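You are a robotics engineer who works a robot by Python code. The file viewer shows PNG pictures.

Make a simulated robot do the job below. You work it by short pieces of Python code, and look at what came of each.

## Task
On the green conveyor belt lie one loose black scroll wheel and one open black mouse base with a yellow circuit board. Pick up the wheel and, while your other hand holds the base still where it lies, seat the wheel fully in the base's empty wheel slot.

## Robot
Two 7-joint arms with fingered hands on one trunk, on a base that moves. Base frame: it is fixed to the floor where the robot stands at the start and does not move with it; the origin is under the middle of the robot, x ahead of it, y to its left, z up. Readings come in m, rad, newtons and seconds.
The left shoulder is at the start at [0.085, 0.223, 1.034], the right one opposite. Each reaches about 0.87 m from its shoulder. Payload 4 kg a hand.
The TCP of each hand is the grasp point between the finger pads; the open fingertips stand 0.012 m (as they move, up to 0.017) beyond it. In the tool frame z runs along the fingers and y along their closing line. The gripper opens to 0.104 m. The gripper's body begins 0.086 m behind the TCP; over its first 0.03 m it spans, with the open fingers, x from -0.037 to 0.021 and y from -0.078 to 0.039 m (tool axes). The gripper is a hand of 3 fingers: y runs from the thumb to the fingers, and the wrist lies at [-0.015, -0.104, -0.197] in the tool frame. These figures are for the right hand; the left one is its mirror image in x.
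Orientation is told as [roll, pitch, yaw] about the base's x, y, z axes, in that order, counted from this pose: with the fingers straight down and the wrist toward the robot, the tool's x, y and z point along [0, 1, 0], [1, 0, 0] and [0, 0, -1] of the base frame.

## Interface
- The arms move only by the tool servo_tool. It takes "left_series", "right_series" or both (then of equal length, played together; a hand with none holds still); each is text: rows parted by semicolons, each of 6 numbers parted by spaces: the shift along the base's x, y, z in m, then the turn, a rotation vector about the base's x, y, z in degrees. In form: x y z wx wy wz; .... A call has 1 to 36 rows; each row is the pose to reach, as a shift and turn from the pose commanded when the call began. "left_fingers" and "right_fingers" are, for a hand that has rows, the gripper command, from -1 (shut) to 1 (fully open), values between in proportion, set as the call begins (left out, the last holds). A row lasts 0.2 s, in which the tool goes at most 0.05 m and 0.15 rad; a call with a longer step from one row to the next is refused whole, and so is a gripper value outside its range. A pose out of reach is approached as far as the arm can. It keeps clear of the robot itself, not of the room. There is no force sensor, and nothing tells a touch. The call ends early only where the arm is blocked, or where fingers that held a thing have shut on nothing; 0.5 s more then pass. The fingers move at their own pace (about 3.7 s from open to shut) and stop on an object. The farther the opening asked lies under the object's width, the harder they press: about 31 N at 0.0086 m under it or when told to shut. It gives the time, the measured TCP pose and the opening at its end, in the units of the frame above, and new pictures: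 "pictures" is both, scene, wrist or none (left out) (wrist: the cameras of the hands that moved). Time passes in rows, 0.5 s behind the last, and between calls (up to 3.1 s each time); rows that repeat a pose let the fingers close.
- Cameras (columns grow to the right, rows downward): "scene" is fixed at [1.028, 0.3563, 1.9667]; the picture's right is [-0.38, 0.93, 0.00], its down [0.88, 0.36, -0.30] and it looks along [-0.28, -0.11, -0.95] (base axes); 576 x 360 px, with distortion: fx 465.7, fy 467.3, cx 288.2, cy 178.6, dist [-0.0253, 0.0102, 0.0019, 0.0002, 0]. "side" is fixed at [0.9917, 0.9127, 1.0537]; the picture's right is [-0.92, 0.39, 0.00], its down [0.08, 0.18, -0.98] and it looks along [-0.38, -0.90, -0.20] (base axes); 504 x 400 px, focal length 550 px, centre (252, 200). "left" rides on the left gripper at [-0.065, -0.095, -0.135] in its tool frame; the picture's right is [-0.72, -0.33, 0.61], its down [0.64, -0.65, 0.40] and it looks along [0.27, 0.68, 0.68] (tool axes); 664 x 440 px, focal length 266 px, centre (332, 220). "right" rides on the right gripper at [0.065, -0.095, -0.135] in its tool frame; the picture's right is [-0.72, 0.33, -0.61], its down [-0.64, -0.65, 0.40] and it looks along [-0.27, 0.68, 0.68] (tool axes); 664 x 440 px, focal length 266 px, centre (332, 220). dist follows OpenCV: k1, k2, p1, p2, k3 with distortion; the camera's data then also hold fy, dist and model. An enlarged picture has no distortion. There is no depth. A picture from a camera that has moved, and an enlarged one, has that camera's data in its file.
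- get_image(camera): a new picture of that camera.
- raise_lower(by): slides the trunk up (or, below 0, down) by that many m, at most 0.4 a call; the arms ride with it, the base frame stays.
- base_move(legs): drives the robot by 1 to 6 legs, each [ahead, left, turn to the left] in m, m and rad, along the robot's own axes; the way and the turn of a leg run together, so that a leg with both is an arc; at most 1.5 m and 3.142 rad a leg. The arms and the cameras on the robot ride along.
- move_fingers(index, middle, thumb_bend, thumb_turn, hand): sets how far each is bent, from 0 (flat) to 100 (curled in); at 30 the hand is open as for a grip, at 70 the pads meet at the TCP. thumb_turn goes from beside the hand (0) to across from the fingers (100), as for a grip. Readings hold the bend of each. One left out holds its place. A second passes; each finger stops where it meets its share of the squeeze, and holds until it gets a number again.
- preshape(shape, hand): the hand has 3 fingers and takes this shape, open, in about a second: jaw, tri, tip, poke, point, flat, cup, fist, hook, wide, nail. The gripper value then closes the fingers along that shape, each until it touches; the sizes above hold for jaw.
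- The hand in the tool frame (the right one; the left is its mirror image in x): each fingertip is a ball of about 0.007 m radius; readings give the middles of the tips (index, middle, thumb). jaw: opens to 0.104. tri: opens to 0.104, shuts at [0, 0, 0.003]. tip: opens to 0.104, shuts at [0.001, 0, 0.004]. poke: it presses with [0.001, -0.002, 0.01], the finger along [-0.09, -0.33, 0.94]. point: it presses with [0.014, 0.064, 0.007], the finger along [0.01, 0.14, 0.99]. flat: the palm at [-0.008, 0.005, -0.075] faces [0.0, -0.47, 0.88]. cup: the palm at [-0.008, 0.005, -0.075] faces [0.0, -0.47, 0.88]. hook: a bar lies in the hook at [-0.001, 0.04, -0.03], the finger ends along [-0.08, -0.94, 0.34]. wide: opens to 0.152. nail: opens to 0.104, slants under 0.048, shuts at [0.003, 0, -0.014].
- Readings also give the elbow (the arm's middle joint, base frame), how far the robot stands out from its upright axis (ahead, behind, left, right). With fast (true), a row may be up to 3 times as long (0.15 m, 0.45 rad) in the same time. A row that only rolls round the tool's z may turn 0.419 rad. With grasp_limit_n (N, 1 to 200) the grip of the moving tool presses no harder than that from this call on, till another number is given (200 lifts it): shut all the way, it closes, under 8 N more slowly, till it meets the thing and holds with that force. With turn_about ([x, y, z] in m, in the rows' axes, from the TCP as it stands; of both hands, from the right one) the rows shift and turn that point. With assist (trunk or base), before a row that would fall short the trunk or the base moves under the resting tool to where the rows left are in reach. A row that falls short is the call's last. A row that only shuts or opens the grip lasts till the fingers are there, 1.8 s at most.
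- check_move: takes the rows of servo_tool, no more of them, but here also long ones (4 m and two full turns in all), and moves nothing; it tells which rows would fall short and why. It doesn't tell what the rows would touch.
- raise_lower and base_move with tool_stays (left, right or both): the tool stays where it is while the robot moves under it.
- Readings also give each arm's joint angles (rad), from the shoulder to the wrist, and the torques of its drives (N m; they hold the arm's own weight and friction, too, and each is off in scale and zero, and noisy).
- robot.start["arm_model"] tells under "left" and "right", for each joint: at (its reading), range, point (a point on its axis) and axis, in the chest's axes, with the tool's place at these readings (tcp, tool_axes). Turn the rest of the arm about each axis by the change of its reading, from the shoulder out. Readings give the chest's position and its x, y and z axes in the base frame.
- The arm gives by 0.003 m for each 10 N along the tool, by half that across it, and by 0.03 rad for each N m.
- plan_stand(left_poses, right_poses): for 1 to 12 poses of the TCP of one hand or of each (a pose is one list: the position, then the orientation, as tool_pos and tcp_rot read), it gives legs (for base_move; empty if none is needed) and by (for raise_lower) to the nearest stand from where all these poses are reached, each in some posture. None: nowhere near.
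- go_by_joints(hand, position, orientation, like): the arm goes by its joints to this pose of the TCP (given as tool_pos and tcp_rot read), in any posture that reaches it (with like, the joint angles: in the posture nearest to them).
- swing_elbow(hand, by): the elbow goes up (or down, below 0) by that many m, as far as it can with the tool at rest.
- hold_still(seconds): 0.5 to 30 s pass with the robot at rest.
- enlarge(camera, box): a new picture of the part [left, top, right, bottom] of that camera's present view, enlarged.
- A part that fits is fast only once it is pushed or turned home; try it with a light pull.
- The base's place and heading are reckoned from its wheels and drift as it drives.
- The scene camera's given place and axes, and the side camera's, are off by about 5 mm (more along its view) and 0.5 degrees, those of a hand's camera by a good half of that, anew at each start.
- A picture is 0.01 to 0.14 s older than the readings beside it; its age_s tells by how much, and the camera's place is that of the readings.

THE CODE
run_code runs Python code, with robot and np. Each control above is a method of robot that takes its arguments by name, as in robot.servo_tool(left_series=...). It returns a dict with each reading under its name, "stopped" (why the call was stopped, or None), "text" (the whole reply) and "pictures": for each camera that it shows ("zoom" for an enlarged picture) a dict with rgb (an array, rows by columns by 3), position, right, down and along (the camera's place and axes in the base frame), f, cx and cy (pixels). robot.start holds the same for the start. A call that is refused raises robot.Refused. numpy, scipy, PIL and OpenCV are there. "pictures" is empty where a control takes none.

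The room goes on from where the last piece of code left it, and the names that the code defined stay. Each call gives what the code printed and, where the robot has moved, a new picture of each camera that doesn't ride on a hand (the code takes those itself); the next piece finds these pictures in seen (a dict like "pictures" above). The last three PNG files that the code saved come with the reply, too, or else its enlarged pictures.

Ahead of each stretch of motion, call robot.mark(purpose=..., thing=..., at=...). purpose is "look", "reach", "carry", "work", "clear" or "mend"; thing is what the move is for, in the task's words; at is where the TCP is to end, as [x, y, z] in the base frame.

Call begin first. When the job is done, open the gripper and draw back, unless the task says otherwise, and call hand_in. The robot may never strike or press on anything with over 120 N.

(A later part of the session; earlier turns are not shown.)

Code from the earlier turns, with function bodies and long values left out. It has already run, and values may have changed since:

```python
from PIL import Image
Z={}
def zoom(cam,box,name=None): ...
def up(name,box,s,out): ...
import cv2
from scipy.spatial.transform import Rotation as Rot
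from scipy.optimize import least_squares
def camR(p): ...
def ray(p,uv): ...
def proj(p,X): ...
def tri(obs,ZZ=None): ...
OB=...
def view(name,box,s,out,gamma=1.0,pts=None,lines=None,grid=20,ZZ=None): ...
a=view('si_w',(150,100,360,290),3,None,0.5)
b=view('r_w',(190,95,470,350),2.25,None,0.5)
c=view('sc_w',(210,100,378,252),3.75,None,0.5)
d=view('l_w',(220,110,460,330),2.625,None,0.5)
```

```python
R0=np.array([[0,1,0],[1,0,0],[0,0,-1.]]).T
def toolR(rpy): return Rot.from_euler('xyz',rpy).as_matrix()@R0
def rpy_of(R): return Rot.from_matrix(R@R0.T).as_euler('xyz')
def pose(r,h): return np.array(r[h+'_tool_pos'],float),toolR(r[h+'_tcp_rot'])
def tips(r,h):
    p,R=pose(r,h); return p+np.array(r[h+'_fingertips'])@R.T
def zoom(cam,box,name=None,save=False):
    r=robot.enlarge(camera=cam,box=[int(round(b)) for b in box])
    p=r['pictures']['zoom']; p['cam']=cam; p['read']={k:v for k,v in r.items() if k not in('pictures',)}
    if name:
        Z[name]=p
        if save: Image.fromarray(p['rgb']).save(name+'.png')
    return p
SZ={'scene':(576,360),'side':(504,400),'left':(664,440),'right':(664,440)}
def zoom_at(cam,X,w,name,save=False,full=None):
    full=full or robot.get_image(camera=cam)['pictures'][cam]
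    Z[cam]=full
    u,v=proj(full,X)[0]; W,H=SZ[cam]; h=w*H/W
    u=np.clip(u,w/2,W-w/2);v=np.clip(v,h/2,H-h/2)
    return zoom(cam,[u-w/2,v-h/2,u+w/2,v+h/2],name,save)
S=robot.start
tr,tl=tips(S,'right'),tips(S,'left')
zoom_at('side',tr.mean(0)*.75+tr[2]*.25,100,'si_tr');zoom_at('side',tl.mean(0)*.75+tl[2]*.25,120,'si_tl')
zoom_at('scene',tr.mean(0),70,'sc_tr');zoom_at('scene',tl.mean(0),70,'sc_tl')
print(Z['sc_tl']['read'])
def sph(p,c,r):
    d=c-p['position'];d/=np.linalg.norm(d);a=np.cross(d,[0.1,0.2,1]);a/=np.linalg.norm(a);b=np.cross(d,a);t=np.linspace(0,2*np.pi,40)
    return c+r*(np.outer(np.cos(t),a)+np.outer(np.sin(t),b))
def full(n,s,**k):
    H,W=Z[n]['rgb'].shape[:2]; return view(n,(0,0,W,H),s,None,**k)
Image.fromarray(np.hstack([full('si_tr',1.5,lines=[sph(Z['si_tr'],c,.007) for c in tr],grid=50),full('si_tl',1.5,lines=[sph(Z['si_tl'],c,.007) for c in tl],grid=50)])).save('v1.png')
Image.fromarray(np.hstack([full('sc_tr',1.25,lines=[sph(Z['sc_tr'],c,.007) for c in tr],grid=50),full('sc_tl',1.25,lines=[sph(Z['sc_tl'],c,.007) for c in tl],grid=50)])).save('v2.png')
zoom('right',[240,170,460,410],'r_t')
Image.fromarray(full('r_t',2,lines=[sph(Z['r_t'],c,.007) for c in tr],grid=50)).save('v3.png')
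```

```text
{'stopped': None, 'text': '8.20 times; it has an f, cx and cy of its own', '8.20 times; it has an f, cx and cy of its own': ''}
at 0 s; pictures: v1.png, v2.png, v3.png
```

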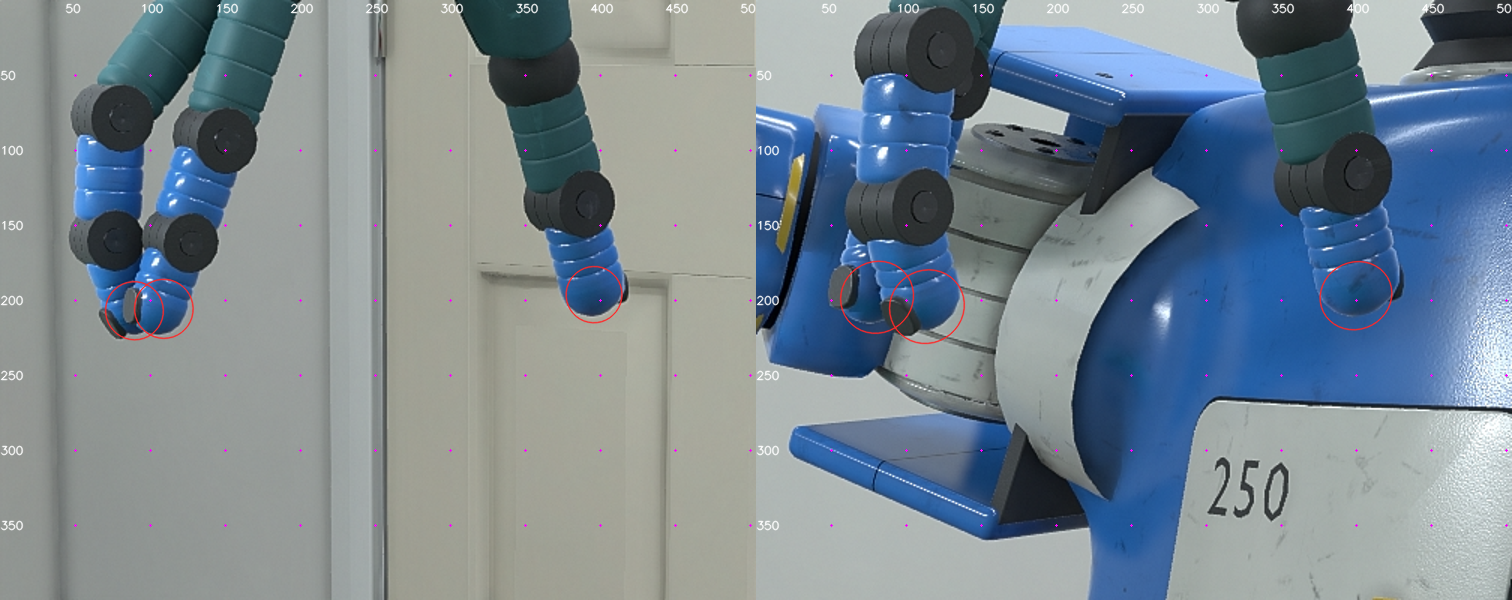

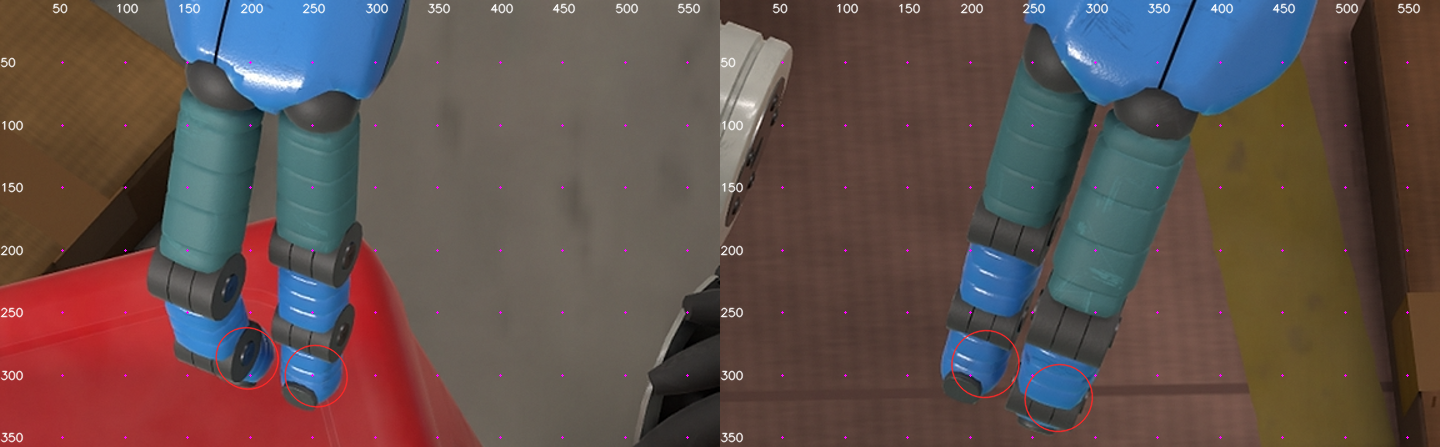

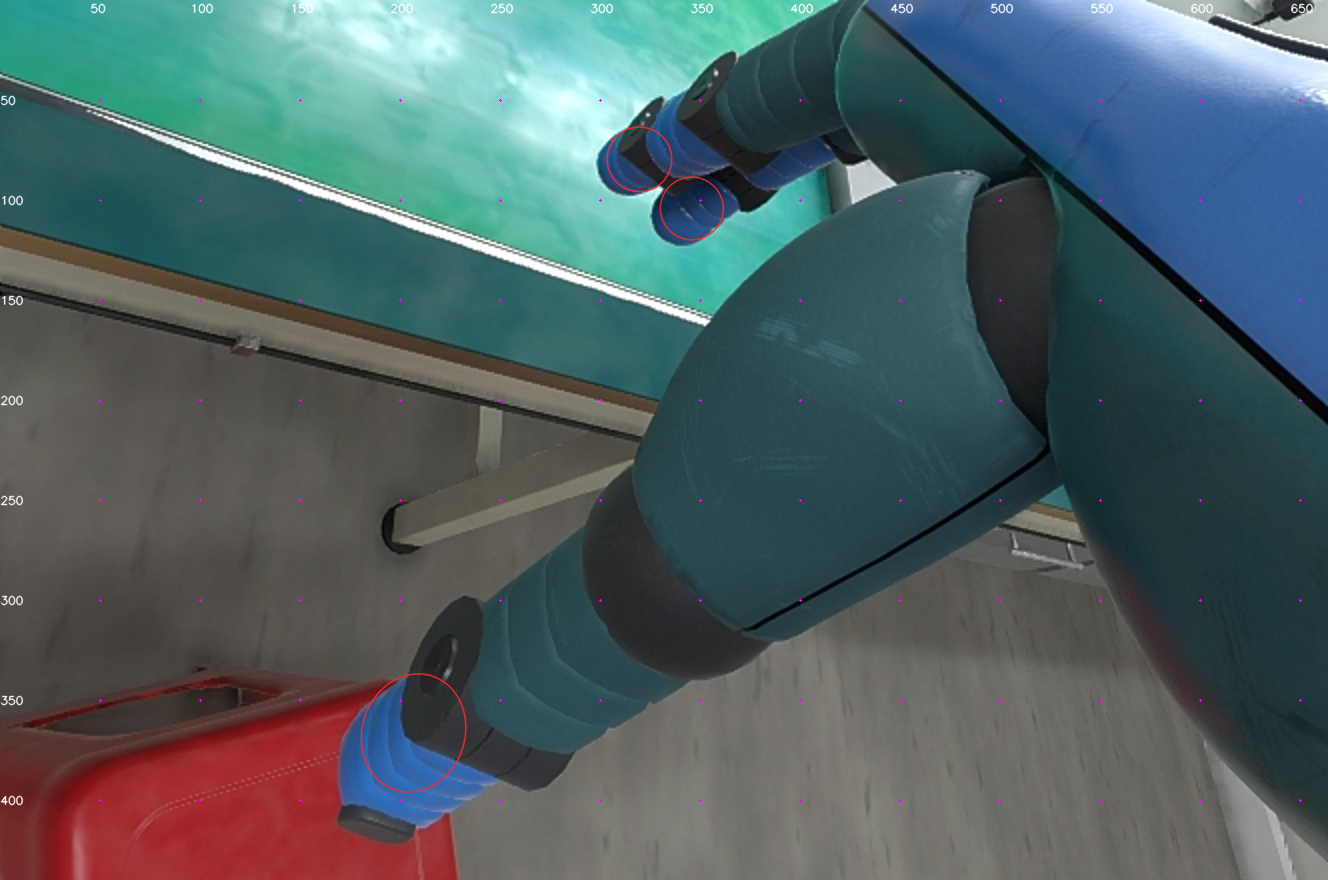

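```python
OB={'sw1':dict(sc_m=(317.5,290.75),si_m=(146.5,240.25),r_m2=(228.4,92.4),l_m2=(174.5,253.5)),
'sw2':dict(sc_m=(154.5,235.75),si_m=(81.25,123.75),r_m2=(504.3,327.7),l_m2=(331,93.75)),
'sw3':dict(sc_m=(200,182.5),si_m=(202.5,126.25),r_m2=(391,333.7),l_m2=(352,156.75)),
'sw4':dict(sc_m=(283.5,127.5),si_m=(365,159.5),r_m2=(189.3,313),l_m2=(354.75,268)),
'A':dict(sc_m=(239,144),r_m2=(279.3,386),l_m2=(386.75,233)),
'B':dict(sc_m=(299,164.5),si_m=(332.75,225.75),l_m2=(327.25,293.5)),
'C':dict(sc_m=(265.25,265.25),r_m2=(296.3,240.7),l_m2=(262.25,235.25)),
'D':dict(sc_m=(204.75,244.5),si_m=(122,219.5),l_m2=(320.5,176.25)),
'pb':dict(sc_m=(222,171.25),si_m=(233.5,96.25),r_m2=(351.3,283.7),l_m2=(327,165.25)),
'pf':dict(sc_m=(212,199.5),si_m=(182.5,105.5),r_m2=(385.3,267.7),l_m2=(308.75,148.5)),
'eib':dict(sc_m=(325,203.75),si_m=(278.75,150.25),r_m2=(172.2,115.4),l_m2=(220.75,261)),
'eif':dict(sc_m=(314.75,235.25),si_m=(222,162),r_m2=(212,99.6),l_m2=(201.25,242)),
'eob':dict(si_m=(285.5,161),r_m2=(146.8,94.8),l_m2=(206.75,274.75)),
'eof':dict(si_m=(227.75,172.75),r_m2=(187.4,79),l_m2=(186.75,256)),
'v1':dict(sc_m=(268.75,290),si_m=(111.75,279.75),r_m2=(304,214.4),l_m2=(237.5,233.5)),
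'v2':dict(sc_m=(193,264.25),si_m=(81.75,223.5),r_m2=(431.7,322)),
'v3':dict(sc_m=(317.25,147),r_m2=(124.7,292.3)),
'peg':dict(sc_m=(157.25,200.25),si_m=(145.25,166.25),r_m2=(466,417),l_m2=(389.75,131.75)),
'wtip':dict(sc_w=(320.5,132),si_w=(311,116.3),r_w=(302.5,167),l_w=(317.5,202.5)),
'whub':dict(sc_w=(303.5,159.5),si_w=(277,167.5),r_w=(320.5,206),l_w=(326,213.5))}
for n in Z:
    if 'cam' not in Z[n]: Z[n]['cam']={'sc':'scene','si':'side','r':'right','l':'left'}.get(n.split('_')[0],n)
CAMS=['scene','side','right','left']
def corr(p,c):
    q=dict(p);R=camR(p);q['position']=np.array(p['position'])+R@c[:3];R=R@Rot.from_rotvec(c[3:6]).as_matrix()
    q['right'],q['down'],q['along']=R.T;return q
KN=[('si_tr',tr[2],(395.5,192)),('si_tr',tr[0],(105.5,203.5)),('si_tl',tl[2],(397.5,187)),('si_tl',tl[1],(109,197)),
('sc_tr',tr[0],(250,301)),('sc_tl',tl[0],(201,294)),('r_t',tr[0],(314.5,81.5)),('r_t',tr[1],(341.5,106.5)),('r_t',tr[2],(196,383))]
names=list(OB)
def res(x):
    C={c:x[6*i:6*i+6] for i,c in enumerate(CAMS)};P=x[24:].reshape(-1,3);r=[]
    Q={n:corr(Z[n],C[Z[n]['cam']]) for n in Z if Z[n]['cam'] in C}
    for k,X in zip(names,P):
        for n,uv in OB[k].items(): r+=list((proj(Q[n],X)[0]-uv)/0.7)
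    for n,X,uv in KN: r+=list((proj(Q[n],X)[0]-uv)/Q[n]['f']*np.linalg.norm(X-Q[n]['position'])/0.0012)
    for c in CAMS:
        s=1 if c in('scene','side') else .6
        r+=list(C[c][:3]/(np.array([.004,.004,.007])*s))+list(C[c][3:]/(0.006*s))
    for k in 'BCD': r.append((P[names.index(k),2]-P[names.index('A'),2])/0.0001)
    r.append((P[0,2]-P[1,2])/0.00005)
    return np.array(r)
x0=np.r_[np.zeros(24),np.concatenate([tri(OB[k])[0] for k in names])]
sol=least_squares(res,x0,x_scale=0.001);print(sol.cost,len(sol.fun)-len(x0))
CAL={c:sol.x[6*i:6*i+6] for i,c in enumerate(CAMS)};print(CAL)
P=dict(zip(names,sol.x[24:].reshape(-1,3)))
Q={n:corr(Z[n],CAL[Z[n]['cam']]) for n in Z if Z[n]['cam'] in CAL}
ey=P['sw1']-P['sw2'];ex=P['C']+P['D']-P['A']-P['B']
print(np.degrees(np.arctan2(-ey[0],ey[1])),np.degrees(np.arctan2(ex[1],ex[0])))
yawM=np.arctan2(-ey[0],ey[1]);RM=Rot.from_euler('z',yawM).as_matrix();OM=sum(P[k] for k in 'ABCD')/4
print(OM)
for k in names: print(k,P[k],(P[k]-OM)@RM*1000)
def onplane(p,uv,o,n):
    c,d=ray(p,uv);return c+d*((o-c)@n)/(d@n)
toM=lambda X:(X-OM)@RM*1000
ez=np.array([0,0,1.])
for uv in[(154,239),(216.4,213)]: print('enc foot',toM(onplane(Q['r_m2'],uv,OM,ez)))
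for uv in[(179.4,135.6),(237,112.6)]: print('enc top',toM(onplane(Q['r_m2'],uv,P['eib']-ez*.0002,ez)))
for uv in[(318,193.5),(302.5,242)]: print('enc top sc',toM(onplane(Q['sc_m'],uv,P['eib'],ez)))
```

```text
Traceback (most recent call last):
  File "code9", line 43, in <module>
    sol=least_squares(res,x0,x_scale=0.001);print(sol.cost,len(sol.fun)-len(x0))
  File "code9", line 34, in res
    for n,uv in OB[k].items(): r+=list((proj(Q[n],X)[0]-uv)/0.7)
                                             ~^^^
KeyError: 'sc_m'
at 0 s; pictures: none, as the robot has not moved
```

```python
for k in 'abcd': Z.pop(k,None)
for n in Z: Z[n]['cam']={'sc':'scene','si':'side','r':'right','l':'left'}.get(n.split('_')[0],n)
sol=least_squares(res,x0,x_scale=0.001);print(sol.cost,len(sol.fun)-len(x0))
CAL={c:sol.x[6*i:6*i+6] for i,c in enumerate(CAMS)};print(CAL)
P=dict(zip(names,sol.x[24:].reshape(-1,3)))
Q={n:corr(Z[n],CAL[Z[n]['cam']]) for n in Z if Z[n]['cam'] in CAL}
ey=P['sw1']-P['sw2'];ex=P['C']+P['D']-P['A']-P['B']
print(np.degrees(np.arctan2(-ey[0],ey[1])),np.degrees(np.arctan2(ex[1],ex[0])))
yawM=np.arctan2(-ey[0],ey[1]);RM=Rot.from_euler('z',yawM).as_matrix();OM=sum(P[k] for k in 'ABCD')/4
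print(OM)
for k in names: print(k,P[k],((P[k]-OM)@RM*1000).round(2))
def onplane(p,uv,o,n):
    c,d=ray(p,uv);return c+d*((o-c)@n)/(d@n)
toM=lambda X:((X-OM)@RM*1000).round(2)
ez=np.array([0,0,1.])
for uv in[(154,239),(216.4,213)]: print('enc foot',toM(onplane(Q['r_m2'],uv,OM,ez)))
for uv in[(179.4,135.6),(237,112.6)]: print('enc top',toM(onplane(Q['r_m2'],uv,P['eib']-ez*.0002,ez)))
for uv in[(318,193.5),(302.5,242)]: print('enc top sc',toM(onplane(Q['sc_m'],uv,P['eib'],ez)))
```

```text
25.903615911977543 104
{'scene': array([-0.0001, -0.001 , -0.0043, -0.0012,  0.0027, -0.0044]), 'side': array([ 0.0011,  0.0018,  0.0002,  0.0003, -0.0008,  0.0038]), 'right': array([ 0.002 , -0.0011,  0.0042,  0.0015,  0.0014,  0.0033]), 'left': array([ 0.0017, -0.0009, -0.0018,  0.0007,  0.0048, -0.0007])}
3.9838474016155683 4.273245820455269
[0.9038 0.2684 0.7572]
sw1 [0.9145 0.2863 0.765 ] [11.95 17.13  7.81]
sw2 [0.9167 0.2544 0.7651] [ 11.95 -14.85   7.82]
sw3 [0.9044 0.2583 0.7642] [ -0.03 -10.14   6.97]
sw4 [0.8888 0.2685 0.7618] [-14.94   1.14   4.52]
A [0.8944 0.2617 0.7572] [-9.77 -6.04  0.01]
B [0.8935 0.2736 0.7572] [-9.89  5.94  0.01]
C [0.9131 0.2751 0.7573] [9.79 6.05 0.02]
D [0.914  0.2631 0.7572] [ 9.87 -5.95 -0.03]
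pb [0.9014 0.2616 0.7685] [-2.79 -6.59 11.28]
pf [0.9069 0.262  0.7686] [ 2.67 -6.61 11.32]
eib [0.8998 0.2817 0.7704] [-3.   13.59 13.19]
eif [0.9058 0.2822 0.7704] [ 3.02 13.59 13.17]
eob [0.8996 0.2845 0.7704] [-3.   16.35 13.13]
eof [0.9057 0.2849 0.7703] [ 3.08 16.36 13.11]
v1 [0.9172 0.2775 0.7572] [14.01  8.19 -0.02]
v2 [0.9182 0.2626 0.7573] [13.99 -6.82  0.03]
v3 [0.8892 0.2755 0.7574] [-14.     8.1    0.14]
peg [0.9099 0.2517 0.7578] [  4.98 -17.05   0.56]
wtip [0.8619 0.1395 0.7713] [ -50.71 -125.65   14.04]
whub [0.8663 0.1377 0.7644] [ -46.41 -127.8     7.15]
enc foot [-4.59 11.75  0.  ]
enc foot [ 4.94 11.69  0.  ]
enc top [-4.45 11.69 12.99]
enc top [ 4.24 11.66 12.99]
enc top sc [-4.39 11.76 13.19]
enc top sc [ 4.93 11.93 13.19]
at 0 s; pictures: none, as the robot has not moved
```

```python
fromM=lambda m:OM+(np.array(m,float)/1000)@RM.T
for uv in [(201.8,160.6),(192,170.5),(207,164),(211,148),(195,154.5),(165,183),(228,156),(170,163),(229,139)]:
    print(uv,toM(onplane(Q['r_m2'],uv,fromM([0,11.7,0]),RM[:,1])))
from scipy.ndimage import map_coordinates, gaussian_filter
def frame(a):
    a=a/np.linalg.norm(a);u=np.cross([0.01,0,1],a);u/=np.linalg.norm(u);return u,np.cross(a,u),a
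def circ(c,a,r,n=72):
    u,v,a=frame(a);t=np.linspace(0,2*np.pi,n+1);return c+r*(np.outer(np.cos(t),u)+np.outer(np.sin(t),v))
def whull(p,c,a,Rw,hw,ch=0.0006):
    pts=np.vstack([circ(c+a*s,a,r,180) for s,r in[(hw,Rw-ch),(hw-ch,Rw),(-hw+ch,Rw),(-hw,Rw-ch)]])
    uv=proj(p,pts)
    from scipy.spatial import ConvexHull
    return ConvexHull(uv)
def hdist(h,E): return (E@h.equations[:,:2].T+h.equations[:,2]).max(1)
def edges(p,h,rng,ch=1,n=90,thr=6):
    g=gaussian_filter(p['rgb'][:,:,ch].astype(float),1);V=h.points[h.vertices];c=V.mean(0);E=[]
    for t in np.linspace(0,2*np.pi,n,endpoint=False):
        d=np.array([np.cos(t),np.sin(t)]);den=h.equations[:,:2]@d;r0=np.min(-(h.equations[:,:2]@c+h.equations[:,2])[den>1e-6]/den[den>1e-6])
        rs=r0+np.arange(-rng,rng,.25);pts=c+np.outer(rs,d);v=map_coordinates(g,[pts[:,1]-.5,pts[:,0]-.5],order=3);dv=np.gradient(v)*4;i=dv.argmax()
        if dv[i]>thr:E.append(pts[i])
    return np.array(E)
a0=P['wtip']-P['whub'];print(np.linalg.norm(a0));a0/=np.linalg.norm(a0)
x=np.r_[P['whub']-a0*.0055,a0[:2]/a0[2],.0125,.004]
def unp(x): a=np.r_[x[3:5],1];return x[:3],a/np.linalg.norm(a),x[5],x[6]
WN=['sc_w','si_w','r_w','l_w']
for rng in(12,5,3):
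    E={n:edges(Q[n],whull(Q[n],*unp(x)),rng) for n in WN}
    s=least_squares(lambda x:np.concatenate([hdist(whull(Q[n],*unp(x)),E[n]) for n in WN]),x,x_scale=[.001]*3+[.1]*2+[.001]*2,loss='soft_l1',f_scale=.5);x=s.x
    print(unp(x),np.std(s.fun),len(s.fun))
WC,WA,Rw,hw=unp(x);print(Rw,hw)
for k in('wtip','whub'): d=P[k]-WC;print(k,d@WA*1000,np.linalg.norm(np.cross(d,WA))*1000)
print('tilt',np.degrees(np.arccos(WA[2])),'az',np.degrees(np.arctan2(WA[1],WA[0])))
LT=(P['wtip']-WC)@WA;LH=(P['whub']-WC)@WA;LB=.0115
def wlines(c,a): return [circ(c+a*s,a,r) for s,r in[(hw,Rw-.0006),(-hw+.0006,Rw),(hw,.0015),(LH,.0015),(LT,.0009),(-LB,.0015)]]
a=view('si_w',(150,100,360,290),5,'v1',0.5,lines=wlines(WC,WA),ZZ=Q);b=view('r_w',(190,95,470,350),3,'v2',0.5,lines=wlines(WC,WA),ZZ=Q)
print('belt z',min(l[:,2].min() for l in wlines(WC,WA)[1:2]),wlines(WC,WA)[-1][:,2].min())
```

```text
(201.8, 160.6) [ 0.29 11.7   8.28]
(192, 170.5) [-0.97 11.7   7.47]
(207, 164) [ 1.31 11.7   7.5 ]
(211, 148) [ 1.34 11.7   9.5 ]
(195, 154.5) [-1.1  11.7   9.51]
(165, 183) [-5.01 11.7   7.29]
(228, 156) [ 4.57 11.7   7.4 ]
(170, 163) [-4.95 11.7   9.76]
(229, 139) [ 4.04 11.7   9.72]
0.00839921134515373
(array([0.869 , 0.1366, 0.7603]), array([-0.5342,  0.2178,  0.8168]), np.float64(0.011912519849308554), np.float64(0.0035832507353150207)) 2.2034417910770547 322
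(array([0.869 , 0.1366, 0.7603]), array([-0.5337,  0.2159,  0.8176]), np.float64(0.011916532428679716), np.float64(0.00357265462295641)) 0.9458713728111 318
(array([0.869 , 0.1366, 0.7603]), array([-0.5329,  0.2168,  0.818 ]), np.float64(0.011925430302208193), np.float64(0.0035540143704677323)) 0.5904431368455231 313
0.011925430302208193 0.0035540143704677323
wtip 13.429729693941011 0.06813209532478265
whub 5.0306634559849055 0.07697478607976577
tilt 35.119861987315055 az 157.85718726190942
belt z 0.7509797623879335 0.7499870788019838
at 0 s; pictures: v1.png, v2.png
```

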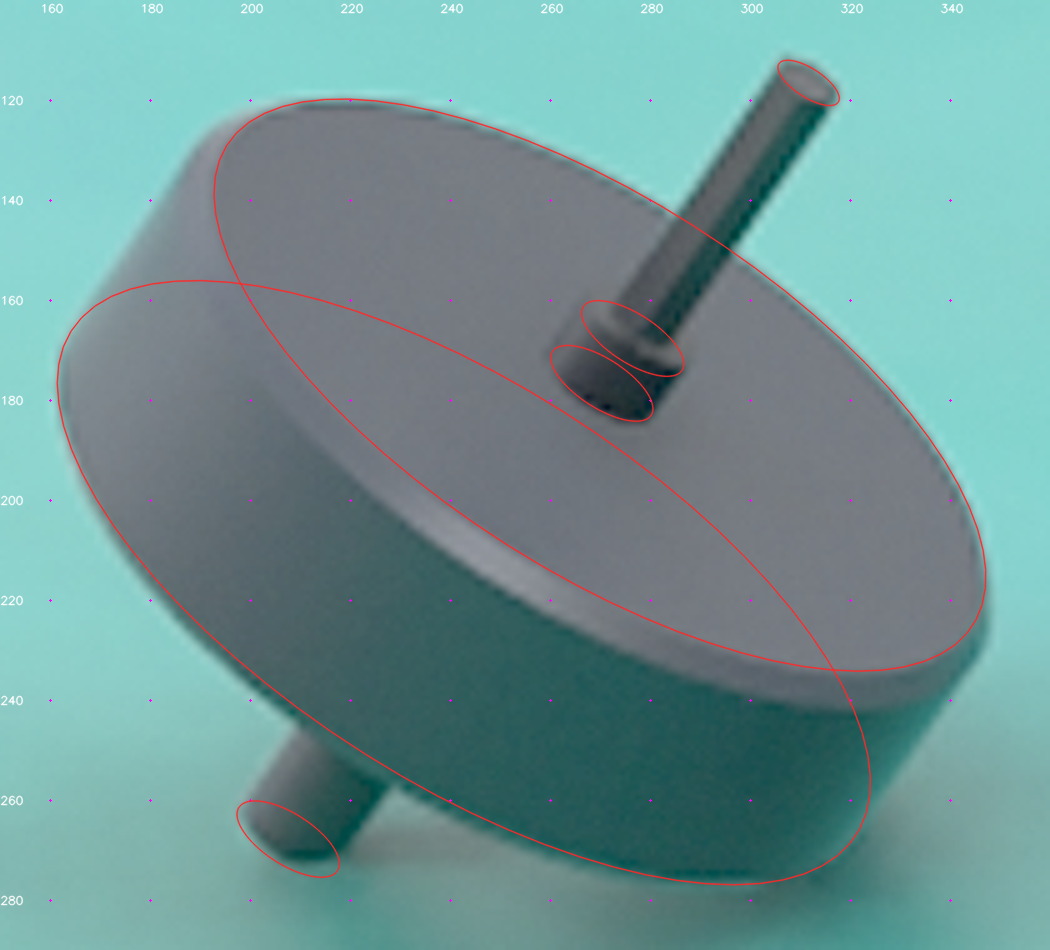

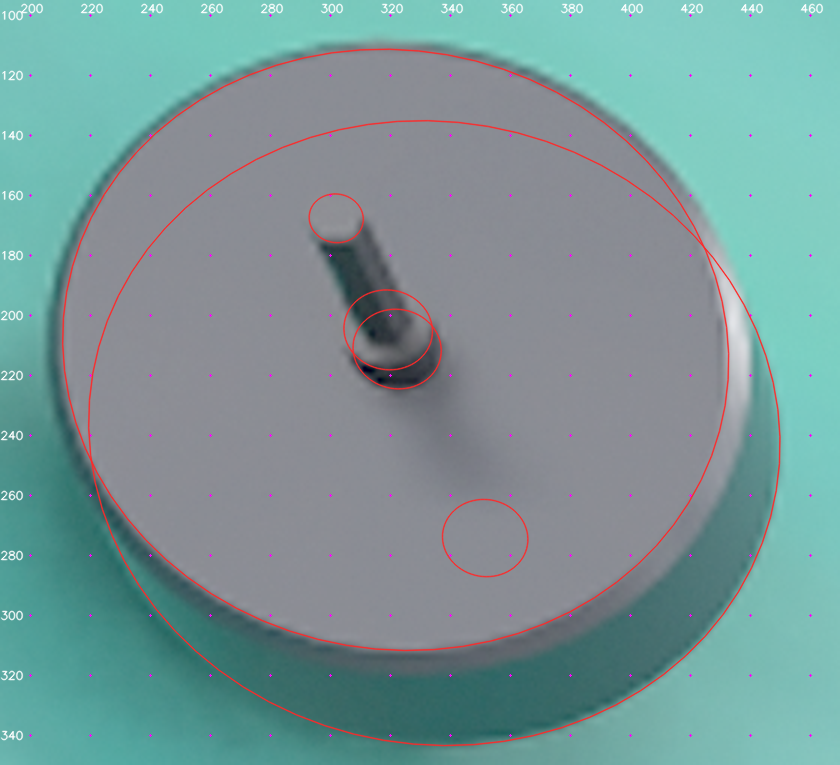

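```python
zoom_at('scene',fromM([-28,1,5]),80,'sc_M');zoom_at('side',fromM([-28,1,5]),92,'si_M')
for n in('sc_M','si_M'):Q[n]=corr(Z[n],CAL[Z[n]['cam']])
def ortho(p,z,x0=-90,x1=35,y0=-38,y1=40,s=8,g=.6):
    xs=np.arange(x0,x1,1/s)+.5/s;ys=np.arange(y1,y0,-1/s)-.5/s;X,Y=np.meshgrid(xs,ys)
    uv=proj(p,fromM(np.c_[X.ravel(),Y.ravel(),np.full(X.size,z)])).astype(np.float32)-.5
    im=cv2.remap(((p['rgb']/255.)**g*255).astype(np.uint8),uv[:,0].reshape(X.shape),uv[:,1].reshape(X.shape),cv2.INTER_CUBIC)
    for x in range(-80,35,10):
        cv2.putText(im,str(x),(int((x-x0)*s)-10,12),0,.4,(255,255,255),1,cv2.LINE_AA)
        for y in range(-30,40,10):cv2.circle(im,(int((x-x0)*s),int((y1-y)*s)),2,(255,0,255),-1)
    for y in range(-30,40,10):cv2.putText(im,str(y),(0,int((y1-y)*s)+4),0,.4,(255,255,255),1,cv2.LINE_AA)
    return im
Image.fromarray(ortho(Q['sc_M'],5,s=10)).save('v1.png')
view('si_M',(0,60,504,340),3,'v2',.6,ZZ=Q)
sc=corr(Z['scene'],CAL['scene'])
for nm,uv,z in[('edge',(100,161),.75),('edge',(450,155),.75),('stool',(200,93),.45),('stool',(215,140),.45),('wheelR',(235,108),.05),('wheelL',(322,140),.05),('board',(396,78),.1),('board',(404,151),.1)]:
    print(nm,onplane(sc,uv,np.array([0,0,z]),ez))
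zoom('scene',[110,0,420,190],'sc_room',True)
```

```text
edge [ 0.8256 -0.2884  0.75  ]
edge [0.4343 0.605  0.75  ]
stool [ 0.4067 -0.2418  0.45  ]
stool [ 0.5521 -0.1132  0.45  ]
wheelR [ 0.2504 -0.2196  0.05  ]
wheelL [0.2442 0.2017 0.05  ]
board [-0.1454  0.4052  0.1   ]
board [0.1765 0.5495 0.1   ]
at 0 s; pictures: v1.png, v2.png, sc_room.png
```

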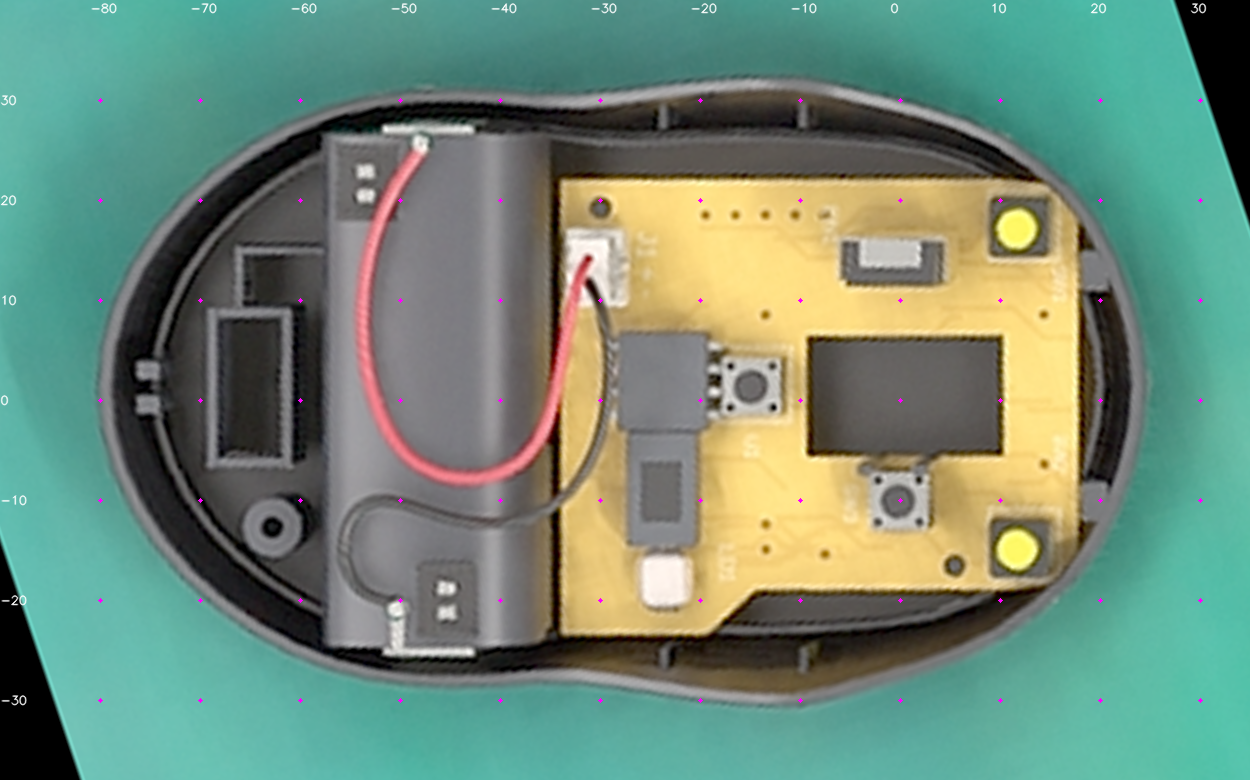

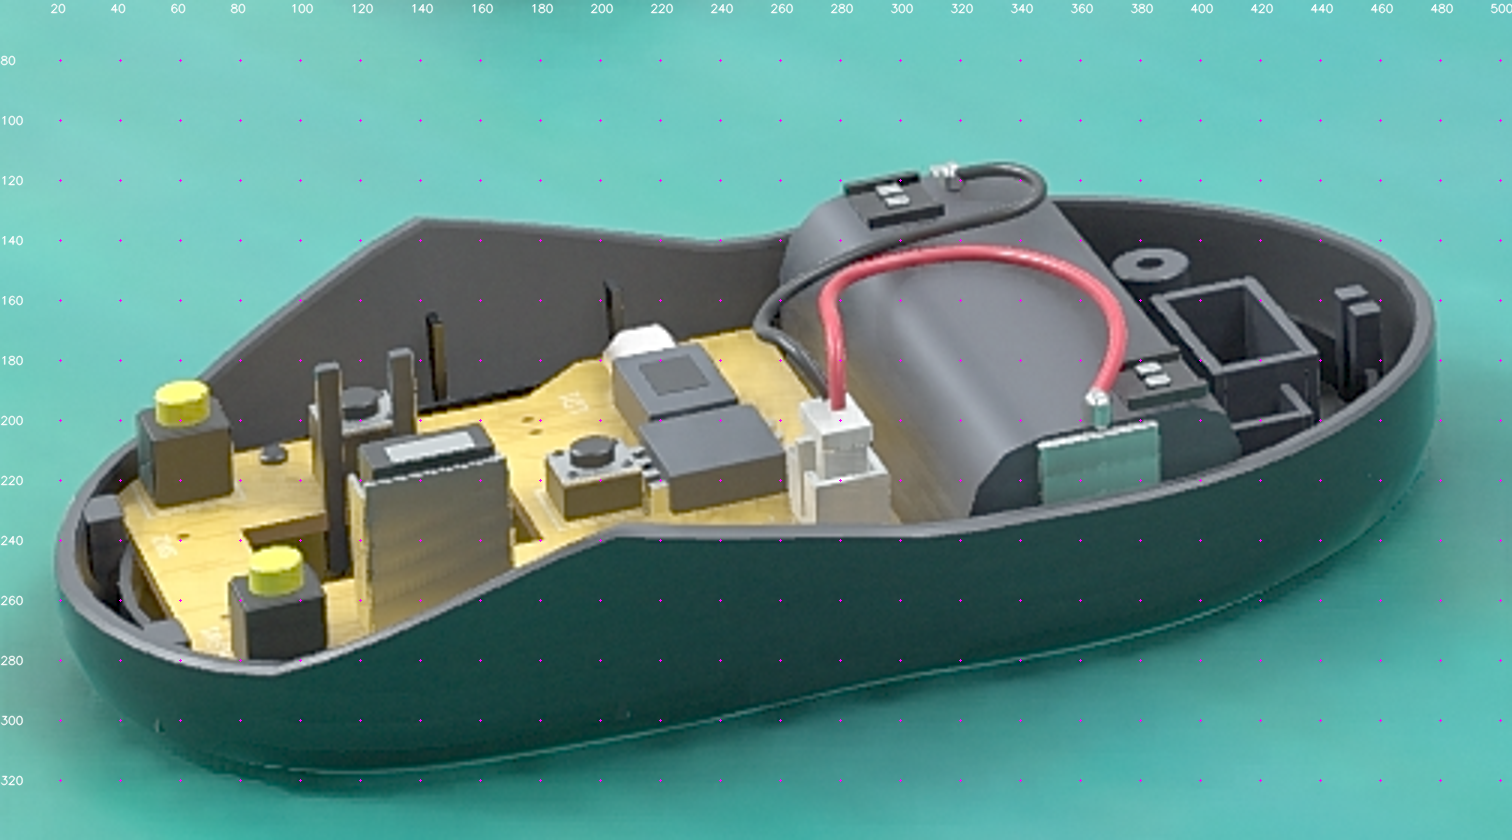

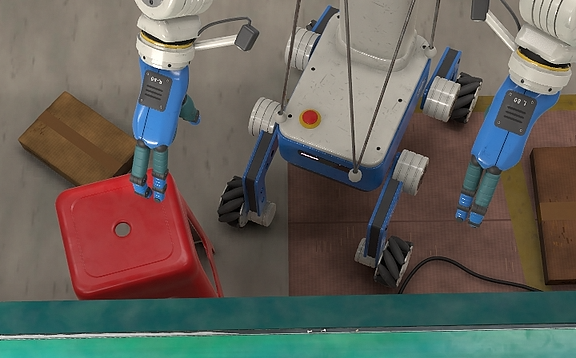

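```python
def sideY(px,y): return toM(onplane(Q['si_M'],(px[0]/3,px[1]/3+60),fromM([0,y,0]),RM[:,1]))
for nm,px,y in[('front rim',(57,555),-3),('front rim',(57,555),1),('tab',(103,505),-10.5),('IC front corner',(667,480),6.6),('IC back',(784,452),6.6),('led box',(650,390),-3),('waist rim',(930,535),30),('rim -47',(1130,500),31),('peak',(615,530),32),('red wire',(980,252),-8),('black wire',(763,325),2),('conn',(835,410),14),('bottom',(1000,655),27),('batt',(1160,375),22)]:
    print(nm,sideY(px,y))
Q['sc_room']=corr(Z['sc_room'],CAL['scene']);Q['right']=corr(Z['right'],CAL['right'])
print('stool hole',tri(dict(sc_room=(123,229),right=(247,427)),Q))
zs=tri(dict(sc_room=(123,229),right=(247,427)),Q)[0][2]
for uv in[(172,172),(198,272),(57,195)]: print('top',onplane(Q['sc_room'],uv,np.array([0,0,zs]),ez))
for uv in[(213,250),(222,296)]: print('foot',onplane(Q['sc_room'],uv,np.array([0,0,0.]),ez))
for nm,uv in[('stool foot',(137,379)),('stool foot',(250,354)),('table foot',(277,314)),('table leg',(302,297))]: print(nm,onplane(Q['right'],uv,np.zeros(3),ez))
print('leg',onplane(corr(Z['left'],CAL['left']),(597,139),np.zeros(3),ez))
AM=S['arm_model']
def fk(h,q):
    m=AM[h];R=np.eye(3);t=np.zeros(3);pts=[]
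    for i in range(7):
        p=np.array(m['point'][i]);pts.append(R@p+t);Ri=Rot.from_rotvec(np.array(m['axis'][i])*(q[i]-m['at'][i])).as_matrix()
        t=t+R@(p-Ri@p);R=R@Ri
    return R@np.array(m['tcp'])+t,R@np.array(m['tool_axes']).T,np.array(pts)
def ik(h,p,R,q0,w=.02):
    rg=np.array(AM[h]['range']);mid=rg.mean(1);hr=(rg[:,1]-rg[:,0])/2
    def f(q):
        pp,RR,_=fk(h,q);return np.r_[(pp-p)*10,Rot.from_matrix(RR@R.T).as_rotvec()*2,w*((q-mid)/hr)**3]
    s=least_squares(f,np.clip(q0,rg[:,0]+.01,rg[:,1]-.01),bounds=(rg[:,0],rg[:,1]));return s.x,np.linalg.norm(s.fun[:6]),np.minimum(s.x-rg[:,0],rg[:,1]-s.x)
rv=lambda a,deg:Rot.from_rotvec(np.array(a,float)/np.linalg.norm(a)*np.radians(deg)).as_matrix()
azW=np.degrees(np.arctan2(WA[1],WA[0]))
def Rpick(beta): Rz=rv(ez,azW-90);return Rz@rv([1,0,0],beta)@R0
def Rplace(gam,pit): return RM@rv([0,1,0],pit)@rv([1,0,0],-gam)@R0
def Rhold(lean): return RM@rv([0,1,0],-lean)@rv(ez,-90)@R0
print(Rpick(45).T@WA,Rplace(10,6).T@RM[:,1],Rhold(45),Rplace(10,6))
for st in[(.28,.12,22),(.3,.2,22),(.33,.1,30),(.33,.2,15),(.38,.15,22),(.3,.2,5),(.35,.05,35)]:
  for dz in(0,.1):
    Rb=rv(ez,st[2]);o=np.array([st[0],st[1],1.0276+dz]);out=[]
    for h,p,R in[('right',WC,Rpick(45)),('right',fromM([0,0,11]),Rplace(10,6)),('left',fromM([-42,1,3]),Rhold(45))]:
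        q,e,m=ik(h,Rb.T@(p-o),Rb.T@R,np.array(AM[h]['at']));out.append('%.3f m%.2f j%d el%.2f'%(e,m.min(),m.argmin(),q[3]))
    print(st,dz,out)
```

```text
front rim [23.82 -3.    2.23]
front rim [24.49  1.    4.06]
tab [ 18.99 -10.5    2.05]
IC front corner [-19.22   6.6    3.03]
IC back [-28.15   6.6    3.41]
led box [-20.57  -3.     6.11]
waist rim [-32.71  30.     5.5 ]
rim -47 [-47.55  31.     5.52]
peak [-9.23 32.   11.75]
red wire [-47.91  -8.     9.92]
black wire [-28.18   2.    11.81]
conn [-30.26  14.     9.34]
bottom [-38.39  27.    -6.51]
batt [-52.9   22.    10.69]
stool hole (array([ 0.5486, -0.2653,  0.4694]), array([0.4344, 0.4344]))
top [ 0.4035 -0.2323  0.4694]
top [ 0.5732 -0.0966  0.4694]
top [ 0.5334 -0.4153  0.4694]
foot [ 0.3636 -0.2288  0.    ]
foot [ 0.4653 -0.1575  0.    ]
stool foot [ 0.5551 -0.0716  0.    ]
stool foot [ 0.7759 -0.3567  0.    ]
table foot [ 0.9656 -0.3796  0.    ]
table leg [ 1.1033 -0.454   0.    ]
leg [ 0.9723 -0.3872  0.    ]
[ 0.9852  0.     -0.1716] [ 0.9848 -0.     -0.1736] [[ 0.7054  0.0695  0.7054]
 [ 0.0491 -0.9976  0.0491]
 [ 0.7071  0.     -0.7071]] [[-0.0865  0.9921 -0.0906]
 [ 0.9812  0.0691 -0.1804]
 [-0.1727 -0.1045 -0.9794]]
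(0.28, 0.12, 22) 0 ['0.664 m0.00 j6 el1.56', '0.000 m0.76 j5 el1.52', '0.000 m0.83 j3 el1.69']
(0.28, 0.12, 22) 0.1 ['0.907 m0.00 j6 el1.56', '0.000 m0.76 j2 el1.40', '0.000 m0.89 j1 el1.51']
(0.3, 0.2, 22) 0 ['0.769 m0.00 j6 el1.64', '0.000 m0.70 j3 el1.82', '0.000 m0.77 j3 el1.74']
(0.3, 0.2, 22) 0.1 ['1.038 m0.00 j6 el1.67', '0.000 m0.66 j4 el1.70', '0.000 m0.78 j1 el1.57']
(0.33, 0.1, 30) 0 ['0.444 m0.00 j6 el1.76', '0.000 m0.68 j5 el1.77', '0.000 m0.76 j3 el1.75']
(0.33, 0.1, 30) 0.1 ['0.715 m0.00 j6 el1.75', '0.000 m0.74 j2 el1.66', '0.000 m0.86 j1 el1.58']
(0.33, 0.2, 15) 0 ['0.705 m0.00 j6 el1.67', '0.000 m0.71 j3 el1.80', '0.000 m0.54 j3 el1.97']
(0.33, 0.2, 15) 0.1 ['0.974 m0.00 j6 el1.69', '0.000 m0.68 j4 el1.68', '0.000 m0.71 j3 el1.80']
(0.38, 0.15, 22) 0 ['0.428 m0.00 j6 el1.85', '0.000 m0.58 j3 el1.93', '0.000 m0.44 j3 el2.07']
(0.38, 0.15, 22) 0.1 ['0.716 m0.00 j6 el1.85', '0.000 m0.69 j2 el1.81', '0.000 m0.62 j3 el1.90']
(0.3, 0.2, 5) 0 ['0.869 m0.00 j6 el1.49', '0.000 m0.80 j2 el1.51', '0.000 m0.50 j3 el2.02']
(0.3, 0.2, 5) 0.1 ['1.101 m0.00 j6 el1.52', '0.000 m0.75 j2 el1.38', '0.000 m0.67 j3 el1.84']
(0.35, 0.05, 35) 0 ['0.285 m0.00 j6 el1.82', '0.000 m0.65 j5 el1.75', '0.000 m0.79 j3 el1.72']
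(0.35, 0.05, 35) 0.1 ['0.556 m0.00 j6 el1.79', '0.000 m0.72 j5 el1.63', '0.000 m0.87 j1 el1.55']
at 0 s; pictures: none, as the robot has not moved
```

```python
qa=np.array(AM['right']['at']);qf=qa.copy();qf[4]+=np.pi;qf[5]*=-1;qf[6]+=np.pi
for st in[(.27,.2,22),(.3,.2,22),(.3,.17,32),(.27,.28,15)]:
  for dz in(-.15,0):
    Rb=rv(ez,st[2]);o=np.array([st[0],st[1],1.0276+dz]);print(st,dz)
    for nm,h,p,R,q0 in[('pick45',"right",WC,Rpick(45),qa),('pick30',"right",WC,Rpick(30),qa),('pick45f','right',WC,Rpick(45),qf),('placef','right',fromM([0,0,11]),Rplace(10,6),qf),('hold','left',fromM([-42,1,3]),Rhold(45),np.array(AM['left']['at']))]:
        q,e,m=ik(h,Rb.T@(p-o),Rb.T@R,q0);print('   ',nm,'%.3f m%.2f j%d'%(e,m.min(),m.argmin()),q.round(2),(Rb@fk(h,q)[2][3]+o).round(2))
```

```text
(0.27, 0.2, 22) -0.15
    pick45 0.377 m0.00 j5 [ 0.67  0.67  0.28  1.45 -1.54  2.01 -3.  ] [ 0.68 -0.06  0.72]
    pick30 0.497 m0.00 j6 [ 0.63  0.83  0.13  1.65 -1.57  1.85 -3.  ] [ 0.68 -0.1   0.74]
    pick45f 0.000 m0.43 j5 [ 0.76  1.15 -0.41  1.31  2.2  -1.58 -0.25] [ 0.68 -0.15  0.82]
    placef 0.000 m0.59 j5 [ 1.81  1.03 -1.62  1.71  1.36 -1.42  1.31] [ 0.72 -0.02  1.02]
    hold 0.000 m0.81 j3 [ 1.37  0.53 -1.08  1.7   1.16 -0.82 -0.66] [0.54 0.62 0.86]
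(0.27, 0.2, 22) 0
    pick45 0.863 m0.00 j6 [ 0.4   0.79 -0.01  1.56 -1.57  1.61 -3.  ] [ 0.63 -0.12  0.84]
    pick30 0.814 m0.00 j6 [ 0.45  1.14 -0.37  1.79 -1.57  1.2  -3.  ] [ 0.64 -0.18  0.92]
    pick45f 0.000 m0.51 j5 [ 0.59  0.98 -0.44  1.18  2.06 -1.5  -0.49] [ 0.67 -0.13  0.9 ]
    placef 0.000 m0.67 j5 [ 1.46  0.94 -1.56  1.71  1.05 -1.34  1.45] [ 0.75 -0.02  1.07]
    hold 0.000 m0.82 j1 [ 1.07  0.42 -1.13  1.61  0.91 -0.68 -0.75] [0.51 0.6  0.9 ]
(0.3, 0.2, 22) -0.15
    pick45 0.237 m0.00 j6 [ 0.61  0.66  0.29  1.55 -1.5   2.01 -3.  ] [ 0.7  -0.07  0.7 ]
    pick30 0.368 m0.00 j6 [ 0.58  0.77  0.21  1.74 -1.57  1.91 -3.  ] [ 0.7  -0.1   0.72]
    pick45f 0.000 m0.47 j5 [ 0.64  1.18 -0.32  1.47  2.2  -1.54 -0.18] [ 0.7  -0.17  0.81]
    placef 0.000 m0.58 j5 [ 1.85  1.06 -1.64  1.82  1.38 -1.43  1.4 ] [ 0.75 -0.03  1.03]
    hold 0.000 m0.68 j3 [ 1.36  0.58 -1.09  1.83  1.1  -0.84 -0.55] [0.56 0.63 0.86]
(0.3, 0.2, 22) 0
    pick45 0.769 m0.00 j6 [ 0.35  0.76  0.04  1.64 -1.57  1.65 -3.  ] [ 0.65 -0.13  0.83]
    pick30 0.731 m0.00 j6 [ 0.37  1.13 -0.3   1.86 -1.57  1.23 -3.  ] [ 0.66 -0.19  0.91]
    pick45f 0.000 m0.56 j5 [ 0.49  1.01 -0.38  1.35  2.06 -1.45 -0.43] [ 0.68 -0.16  0.89]
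    placef 0.000 m0.64 j5 [ 1.49  0.95 -1.6   1.82  1.05 -1.37  1.55] [ 0.78 -0.02  1.08]
    hold 0.000 m0.77 j3 [ 1.02  0.46 -1.12  1.74  0.82 -0.73 -0.68] [0.53 0.61 0.89]
(0.3, 0.17, 32) -0.15
    pick45 0.112 m0.00 j5 [ 0.45  0.73  0.46  1.63 -1.46  2.01 -3.  ] [ 0.72 -0.08  0.69]
    pick30 0.248 m0.00 j6 [ 0.43  0.79  0.42  1.81 -1.57  1.97 -3.  ] [ 0.72 -0.09  0.7 ]
    pick45f 0.000 m0.50 j5 [ 0.31  1.26 -0.    1.58  2.2  -1.51 -0.12] [ 0.71 -0.19  0.8 ]
    placef 0.000 m0.52 j5 [ 1.83  1.23 -1.66  1.91  1.37 -1.48  1.46] [ 0.77 -0.03  1.03]
    hold 0.000 m0.82 j1 [ 1.41  0.42 -1.11  1.67  1.26 -0.78 -0.77] [0.51 0.6  0.86]
(0.3, 0.17, 32) 0
    pick45 0.683 m0.00 j6 [ 0.17  0.76  0.25  1.71 -1.57  1.69 -3.  ] [ 0.66 -0.13  0.81]
    pick30 0.652 m0.00 j6 [ 0.09  1.14 -0.01  1.92 -1.57  1.26 -3.  ] [ 0.67 -0.2   0.9 ]
    pick45f 0.000 m0.59 j5 [ 0.2   1.08 -0.12  1.48  2.05 -1.41 -0.37] [ 0.69 -0.17  0.89]
    placef 0.000 m0.61 j3 [ 1.44  1.13 -1.59  1.91  1.05 -1.4   1.62] [ 0.8  -0.02  1.08]
    hold 0.000 m0.73 j1 [ 1.14  0.33 -1.21  1.58  1.04 -0.63 -0.87] [0.49 0.58 0.91]
(0.27, 0.28, 15) -0.15
    pick45 0.611 m0.00 j5 [ 0.7   0.71  0.22  1.39 -1.48  2.01 -3.  ] [ 0.66 -0.04  0.73]
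    pick30 0.746 m0.00 j6 [ 0.68  0.8   0.14  1.6  -1.57  1.92 -3.  ] [ 0.65 -0.06  0.74]
    pick45f 0.000 m0.32 j5 [ 0.91  1.13 -0.59  1.13  2.27 -1.69 -0.4 ] [ 0.66 -0.1   0.84]
    placef 0.000 m0.63 j5 [ 1.77  1.08 -1.57  1.76  1.34 -1.38  1.21] [ 0.69 -0.01  1.01]
    hold 0.000 m0.78 j3 [ 1.42  0.51 -1.14  1.74  0.99 -0.85 -0.38] [0.59 0.65 0.87]
(0.27, 0.28, 15) 0
    pick45 1.091 m0.00 j6 [ 0.46  0.78 -0.02  1.51 -1.57  1.68 -3.  ] [ 0.6  -0.08  0.85]
    pick30 1.059 m0.00 j6 [ 0.52  1.16 -0.45  1.77 -1.57  1.21 -3.  ] [ 0.6  -0.14  0.93]
    pick45f 0.000 m0.39 j5 [ 0.75  0.96 -0.59  0.98  2.12 -1.61 -0.65] [ 0.65 -0.08  0.92]
    placef 0.000 m0.70 j5 [ 1.42  0.98 -1.51  1.76  1.01 -1.3   1.34] [ 0.71 -0.01  1.06]
    hold 0.000 m0.79 j1 [ 1.09  0.39 -1.17  1.65  0.68 -0.75 -0.46] [0.56 0.64 0.9 ]
at 0 s; pictures: none, as the robot has not moved
```

```python
zoom('scene',[180,80,290,165],'sc_st',True);zoom('scene',[290,20,510,165],'sc_bx',True)
for n in('sc_st','sc_bx'):Q[n]=corr(Z[n],CAL['scene'])
zoom('left',[560,120,664,320],'l_st',True)
```

```text
at 0 s; pictures: sc_st.png, sc_bx.png, l_st.png
```

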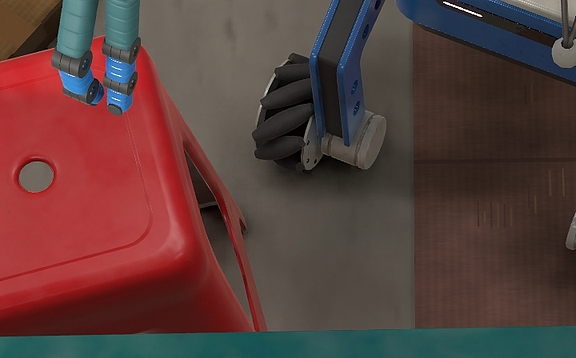

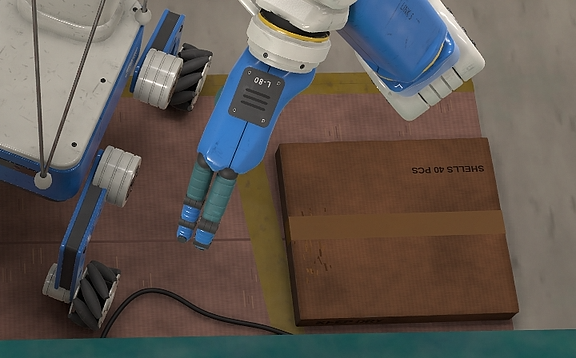

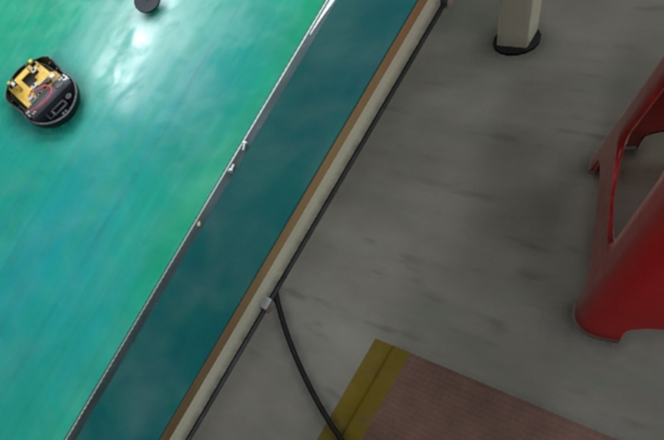

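```python
Q['l_st']=corr(Z['l_st'],CAL['left']);fl=lambda n,uv,z=0:onplane(Q[n],uv,np.array([0,0,z]),ez)[:2]
stool=[fl('sc_st',(246,225)),fl('l_st',(615,338)),fl('l_st',(577,322)),fl('l_st',(590,168))];print(stool)
box=[fl('sc_bx',(275,150)),fl('sc_bx',(294,326)),fl('sc_bx',(512,319))];print(box)
print('wheels',fl('sc_st',(254,152),.076),fl('sc_bx',(100,330),.076),fl('sc_bx',(210,55),.076),fl('sc_bx',(195,105),.076))
print('cable',[fl('sc_bx',uv) for uv in[(104,335),(125,300),(155,290),(220,318)]])
def seg(ps): return np.vstack([np.linspace(a,b,30) for a,b in zip(ps[:-1],ps[1:])])
def drive(legs,s=np.array([0.0022,-0.0028,0.002])):
    out=[s.copy()];s=s.copy()
    for a,l,t in legs:
        for i in range(40):
            th=s[2]+t/80;s=s+np.array([a*np.cos(th)-l*np.sin(th),a*np.sin(th)+l*np.cos(th),t])/40;out.append(s)
    return np.array(out)
def clr(path,pts):
    o=[]
    for x,y,t in path:
        q=(pts-[x,y])@np.array([[np.cos(t),-np.sin(t)],[np.sin(t),np.cos(t)]]);d=np.abs(q)-[.336,.275];o.append((np.linalg.norm(np.maximum(d,0),axis=1)+np.minimum(d.max(1),0)).min())
    return np.array(o)
for legs in([[0,.11,.2],[.305,.005,.2]],[[0,.12,.12],[.305,-.0,.28]],[[-.0,.10,.15],[.305,.02,.25]]):
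    p=drive(legs);print(legs,p[-1],clr(p,seg(stool))[::8].round(3),clr(p,seg(box))[::8].round(3))
print(robot.plan_stand(right_poses=[list(WC)+list(rpy_of(Rpick(45))),list(fromM([0,0,11]))+list(rpy_of(Rplace(10,6)))],left_poses=[list(fromM([-42,1,3]))+list(rpy_of(Rhold(45)))])['text'])
```

```text
[array([ 0.3644, -0.2242]), array([ 0.5446, -0.0855]), array([ 0.5821, -0.0739]), array([ 0.7407, -0.263 ])]
[array([-0.1972,  0.41  ]), array([0.1358, 0.5587]), array([-0.0326,  0.9271])]
wheels [ 0.311  -0.2291] [0.3096 0.2359] [-0.2964  0.2273] [-0.1824  0.2377]
cable [array([0.2871, 0.2414]), array([0.2075, 0.2524]), array([0.1673, 0.2969]), array([0.1734, 0.4273])]
[[0, 0.11, 0.2], [0.305, 0.005, 0.2]] [0.2802 0.2018 0.402 ] [0.026 0.016 0.019 0.043 0.069 0.095 0.078 0.064 0.074 0.085 0.093] [0.138 0.124 0.109 0.093 0.077 0.06  0.065 0.072 0.08  0.091 0.104]
[[0, 0.12, 0.12], [0.305, -0.0, 0.28]] [0.2884 0.1956 0.402 ] [0.026 0.02  0.018 0.041 0.064 0.088 0.067 0.051 0.06  0.075 0.084] [0.138 0.119 0.099 0.079 0.059 0.039 0.049 0.061 0.076 0.093 0.113]
[[-0.0, 0.1, 0.15], [0.305, 0.02, 0.25]] [0.2817 0.1992 0.402 ] [0.026 0.019 0.014 0.034 0.055 0.077 0.061 0.049 0.061 0.077 0.09 ] [0.138 0.124 0.109 0.094 0.079 0.064 0.068 0.074 0.083 0.093 0.107]
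legs: [[0.375, 0.225, 0.0]]
by: -0.1
at 0 s; pictures: scene, side
```

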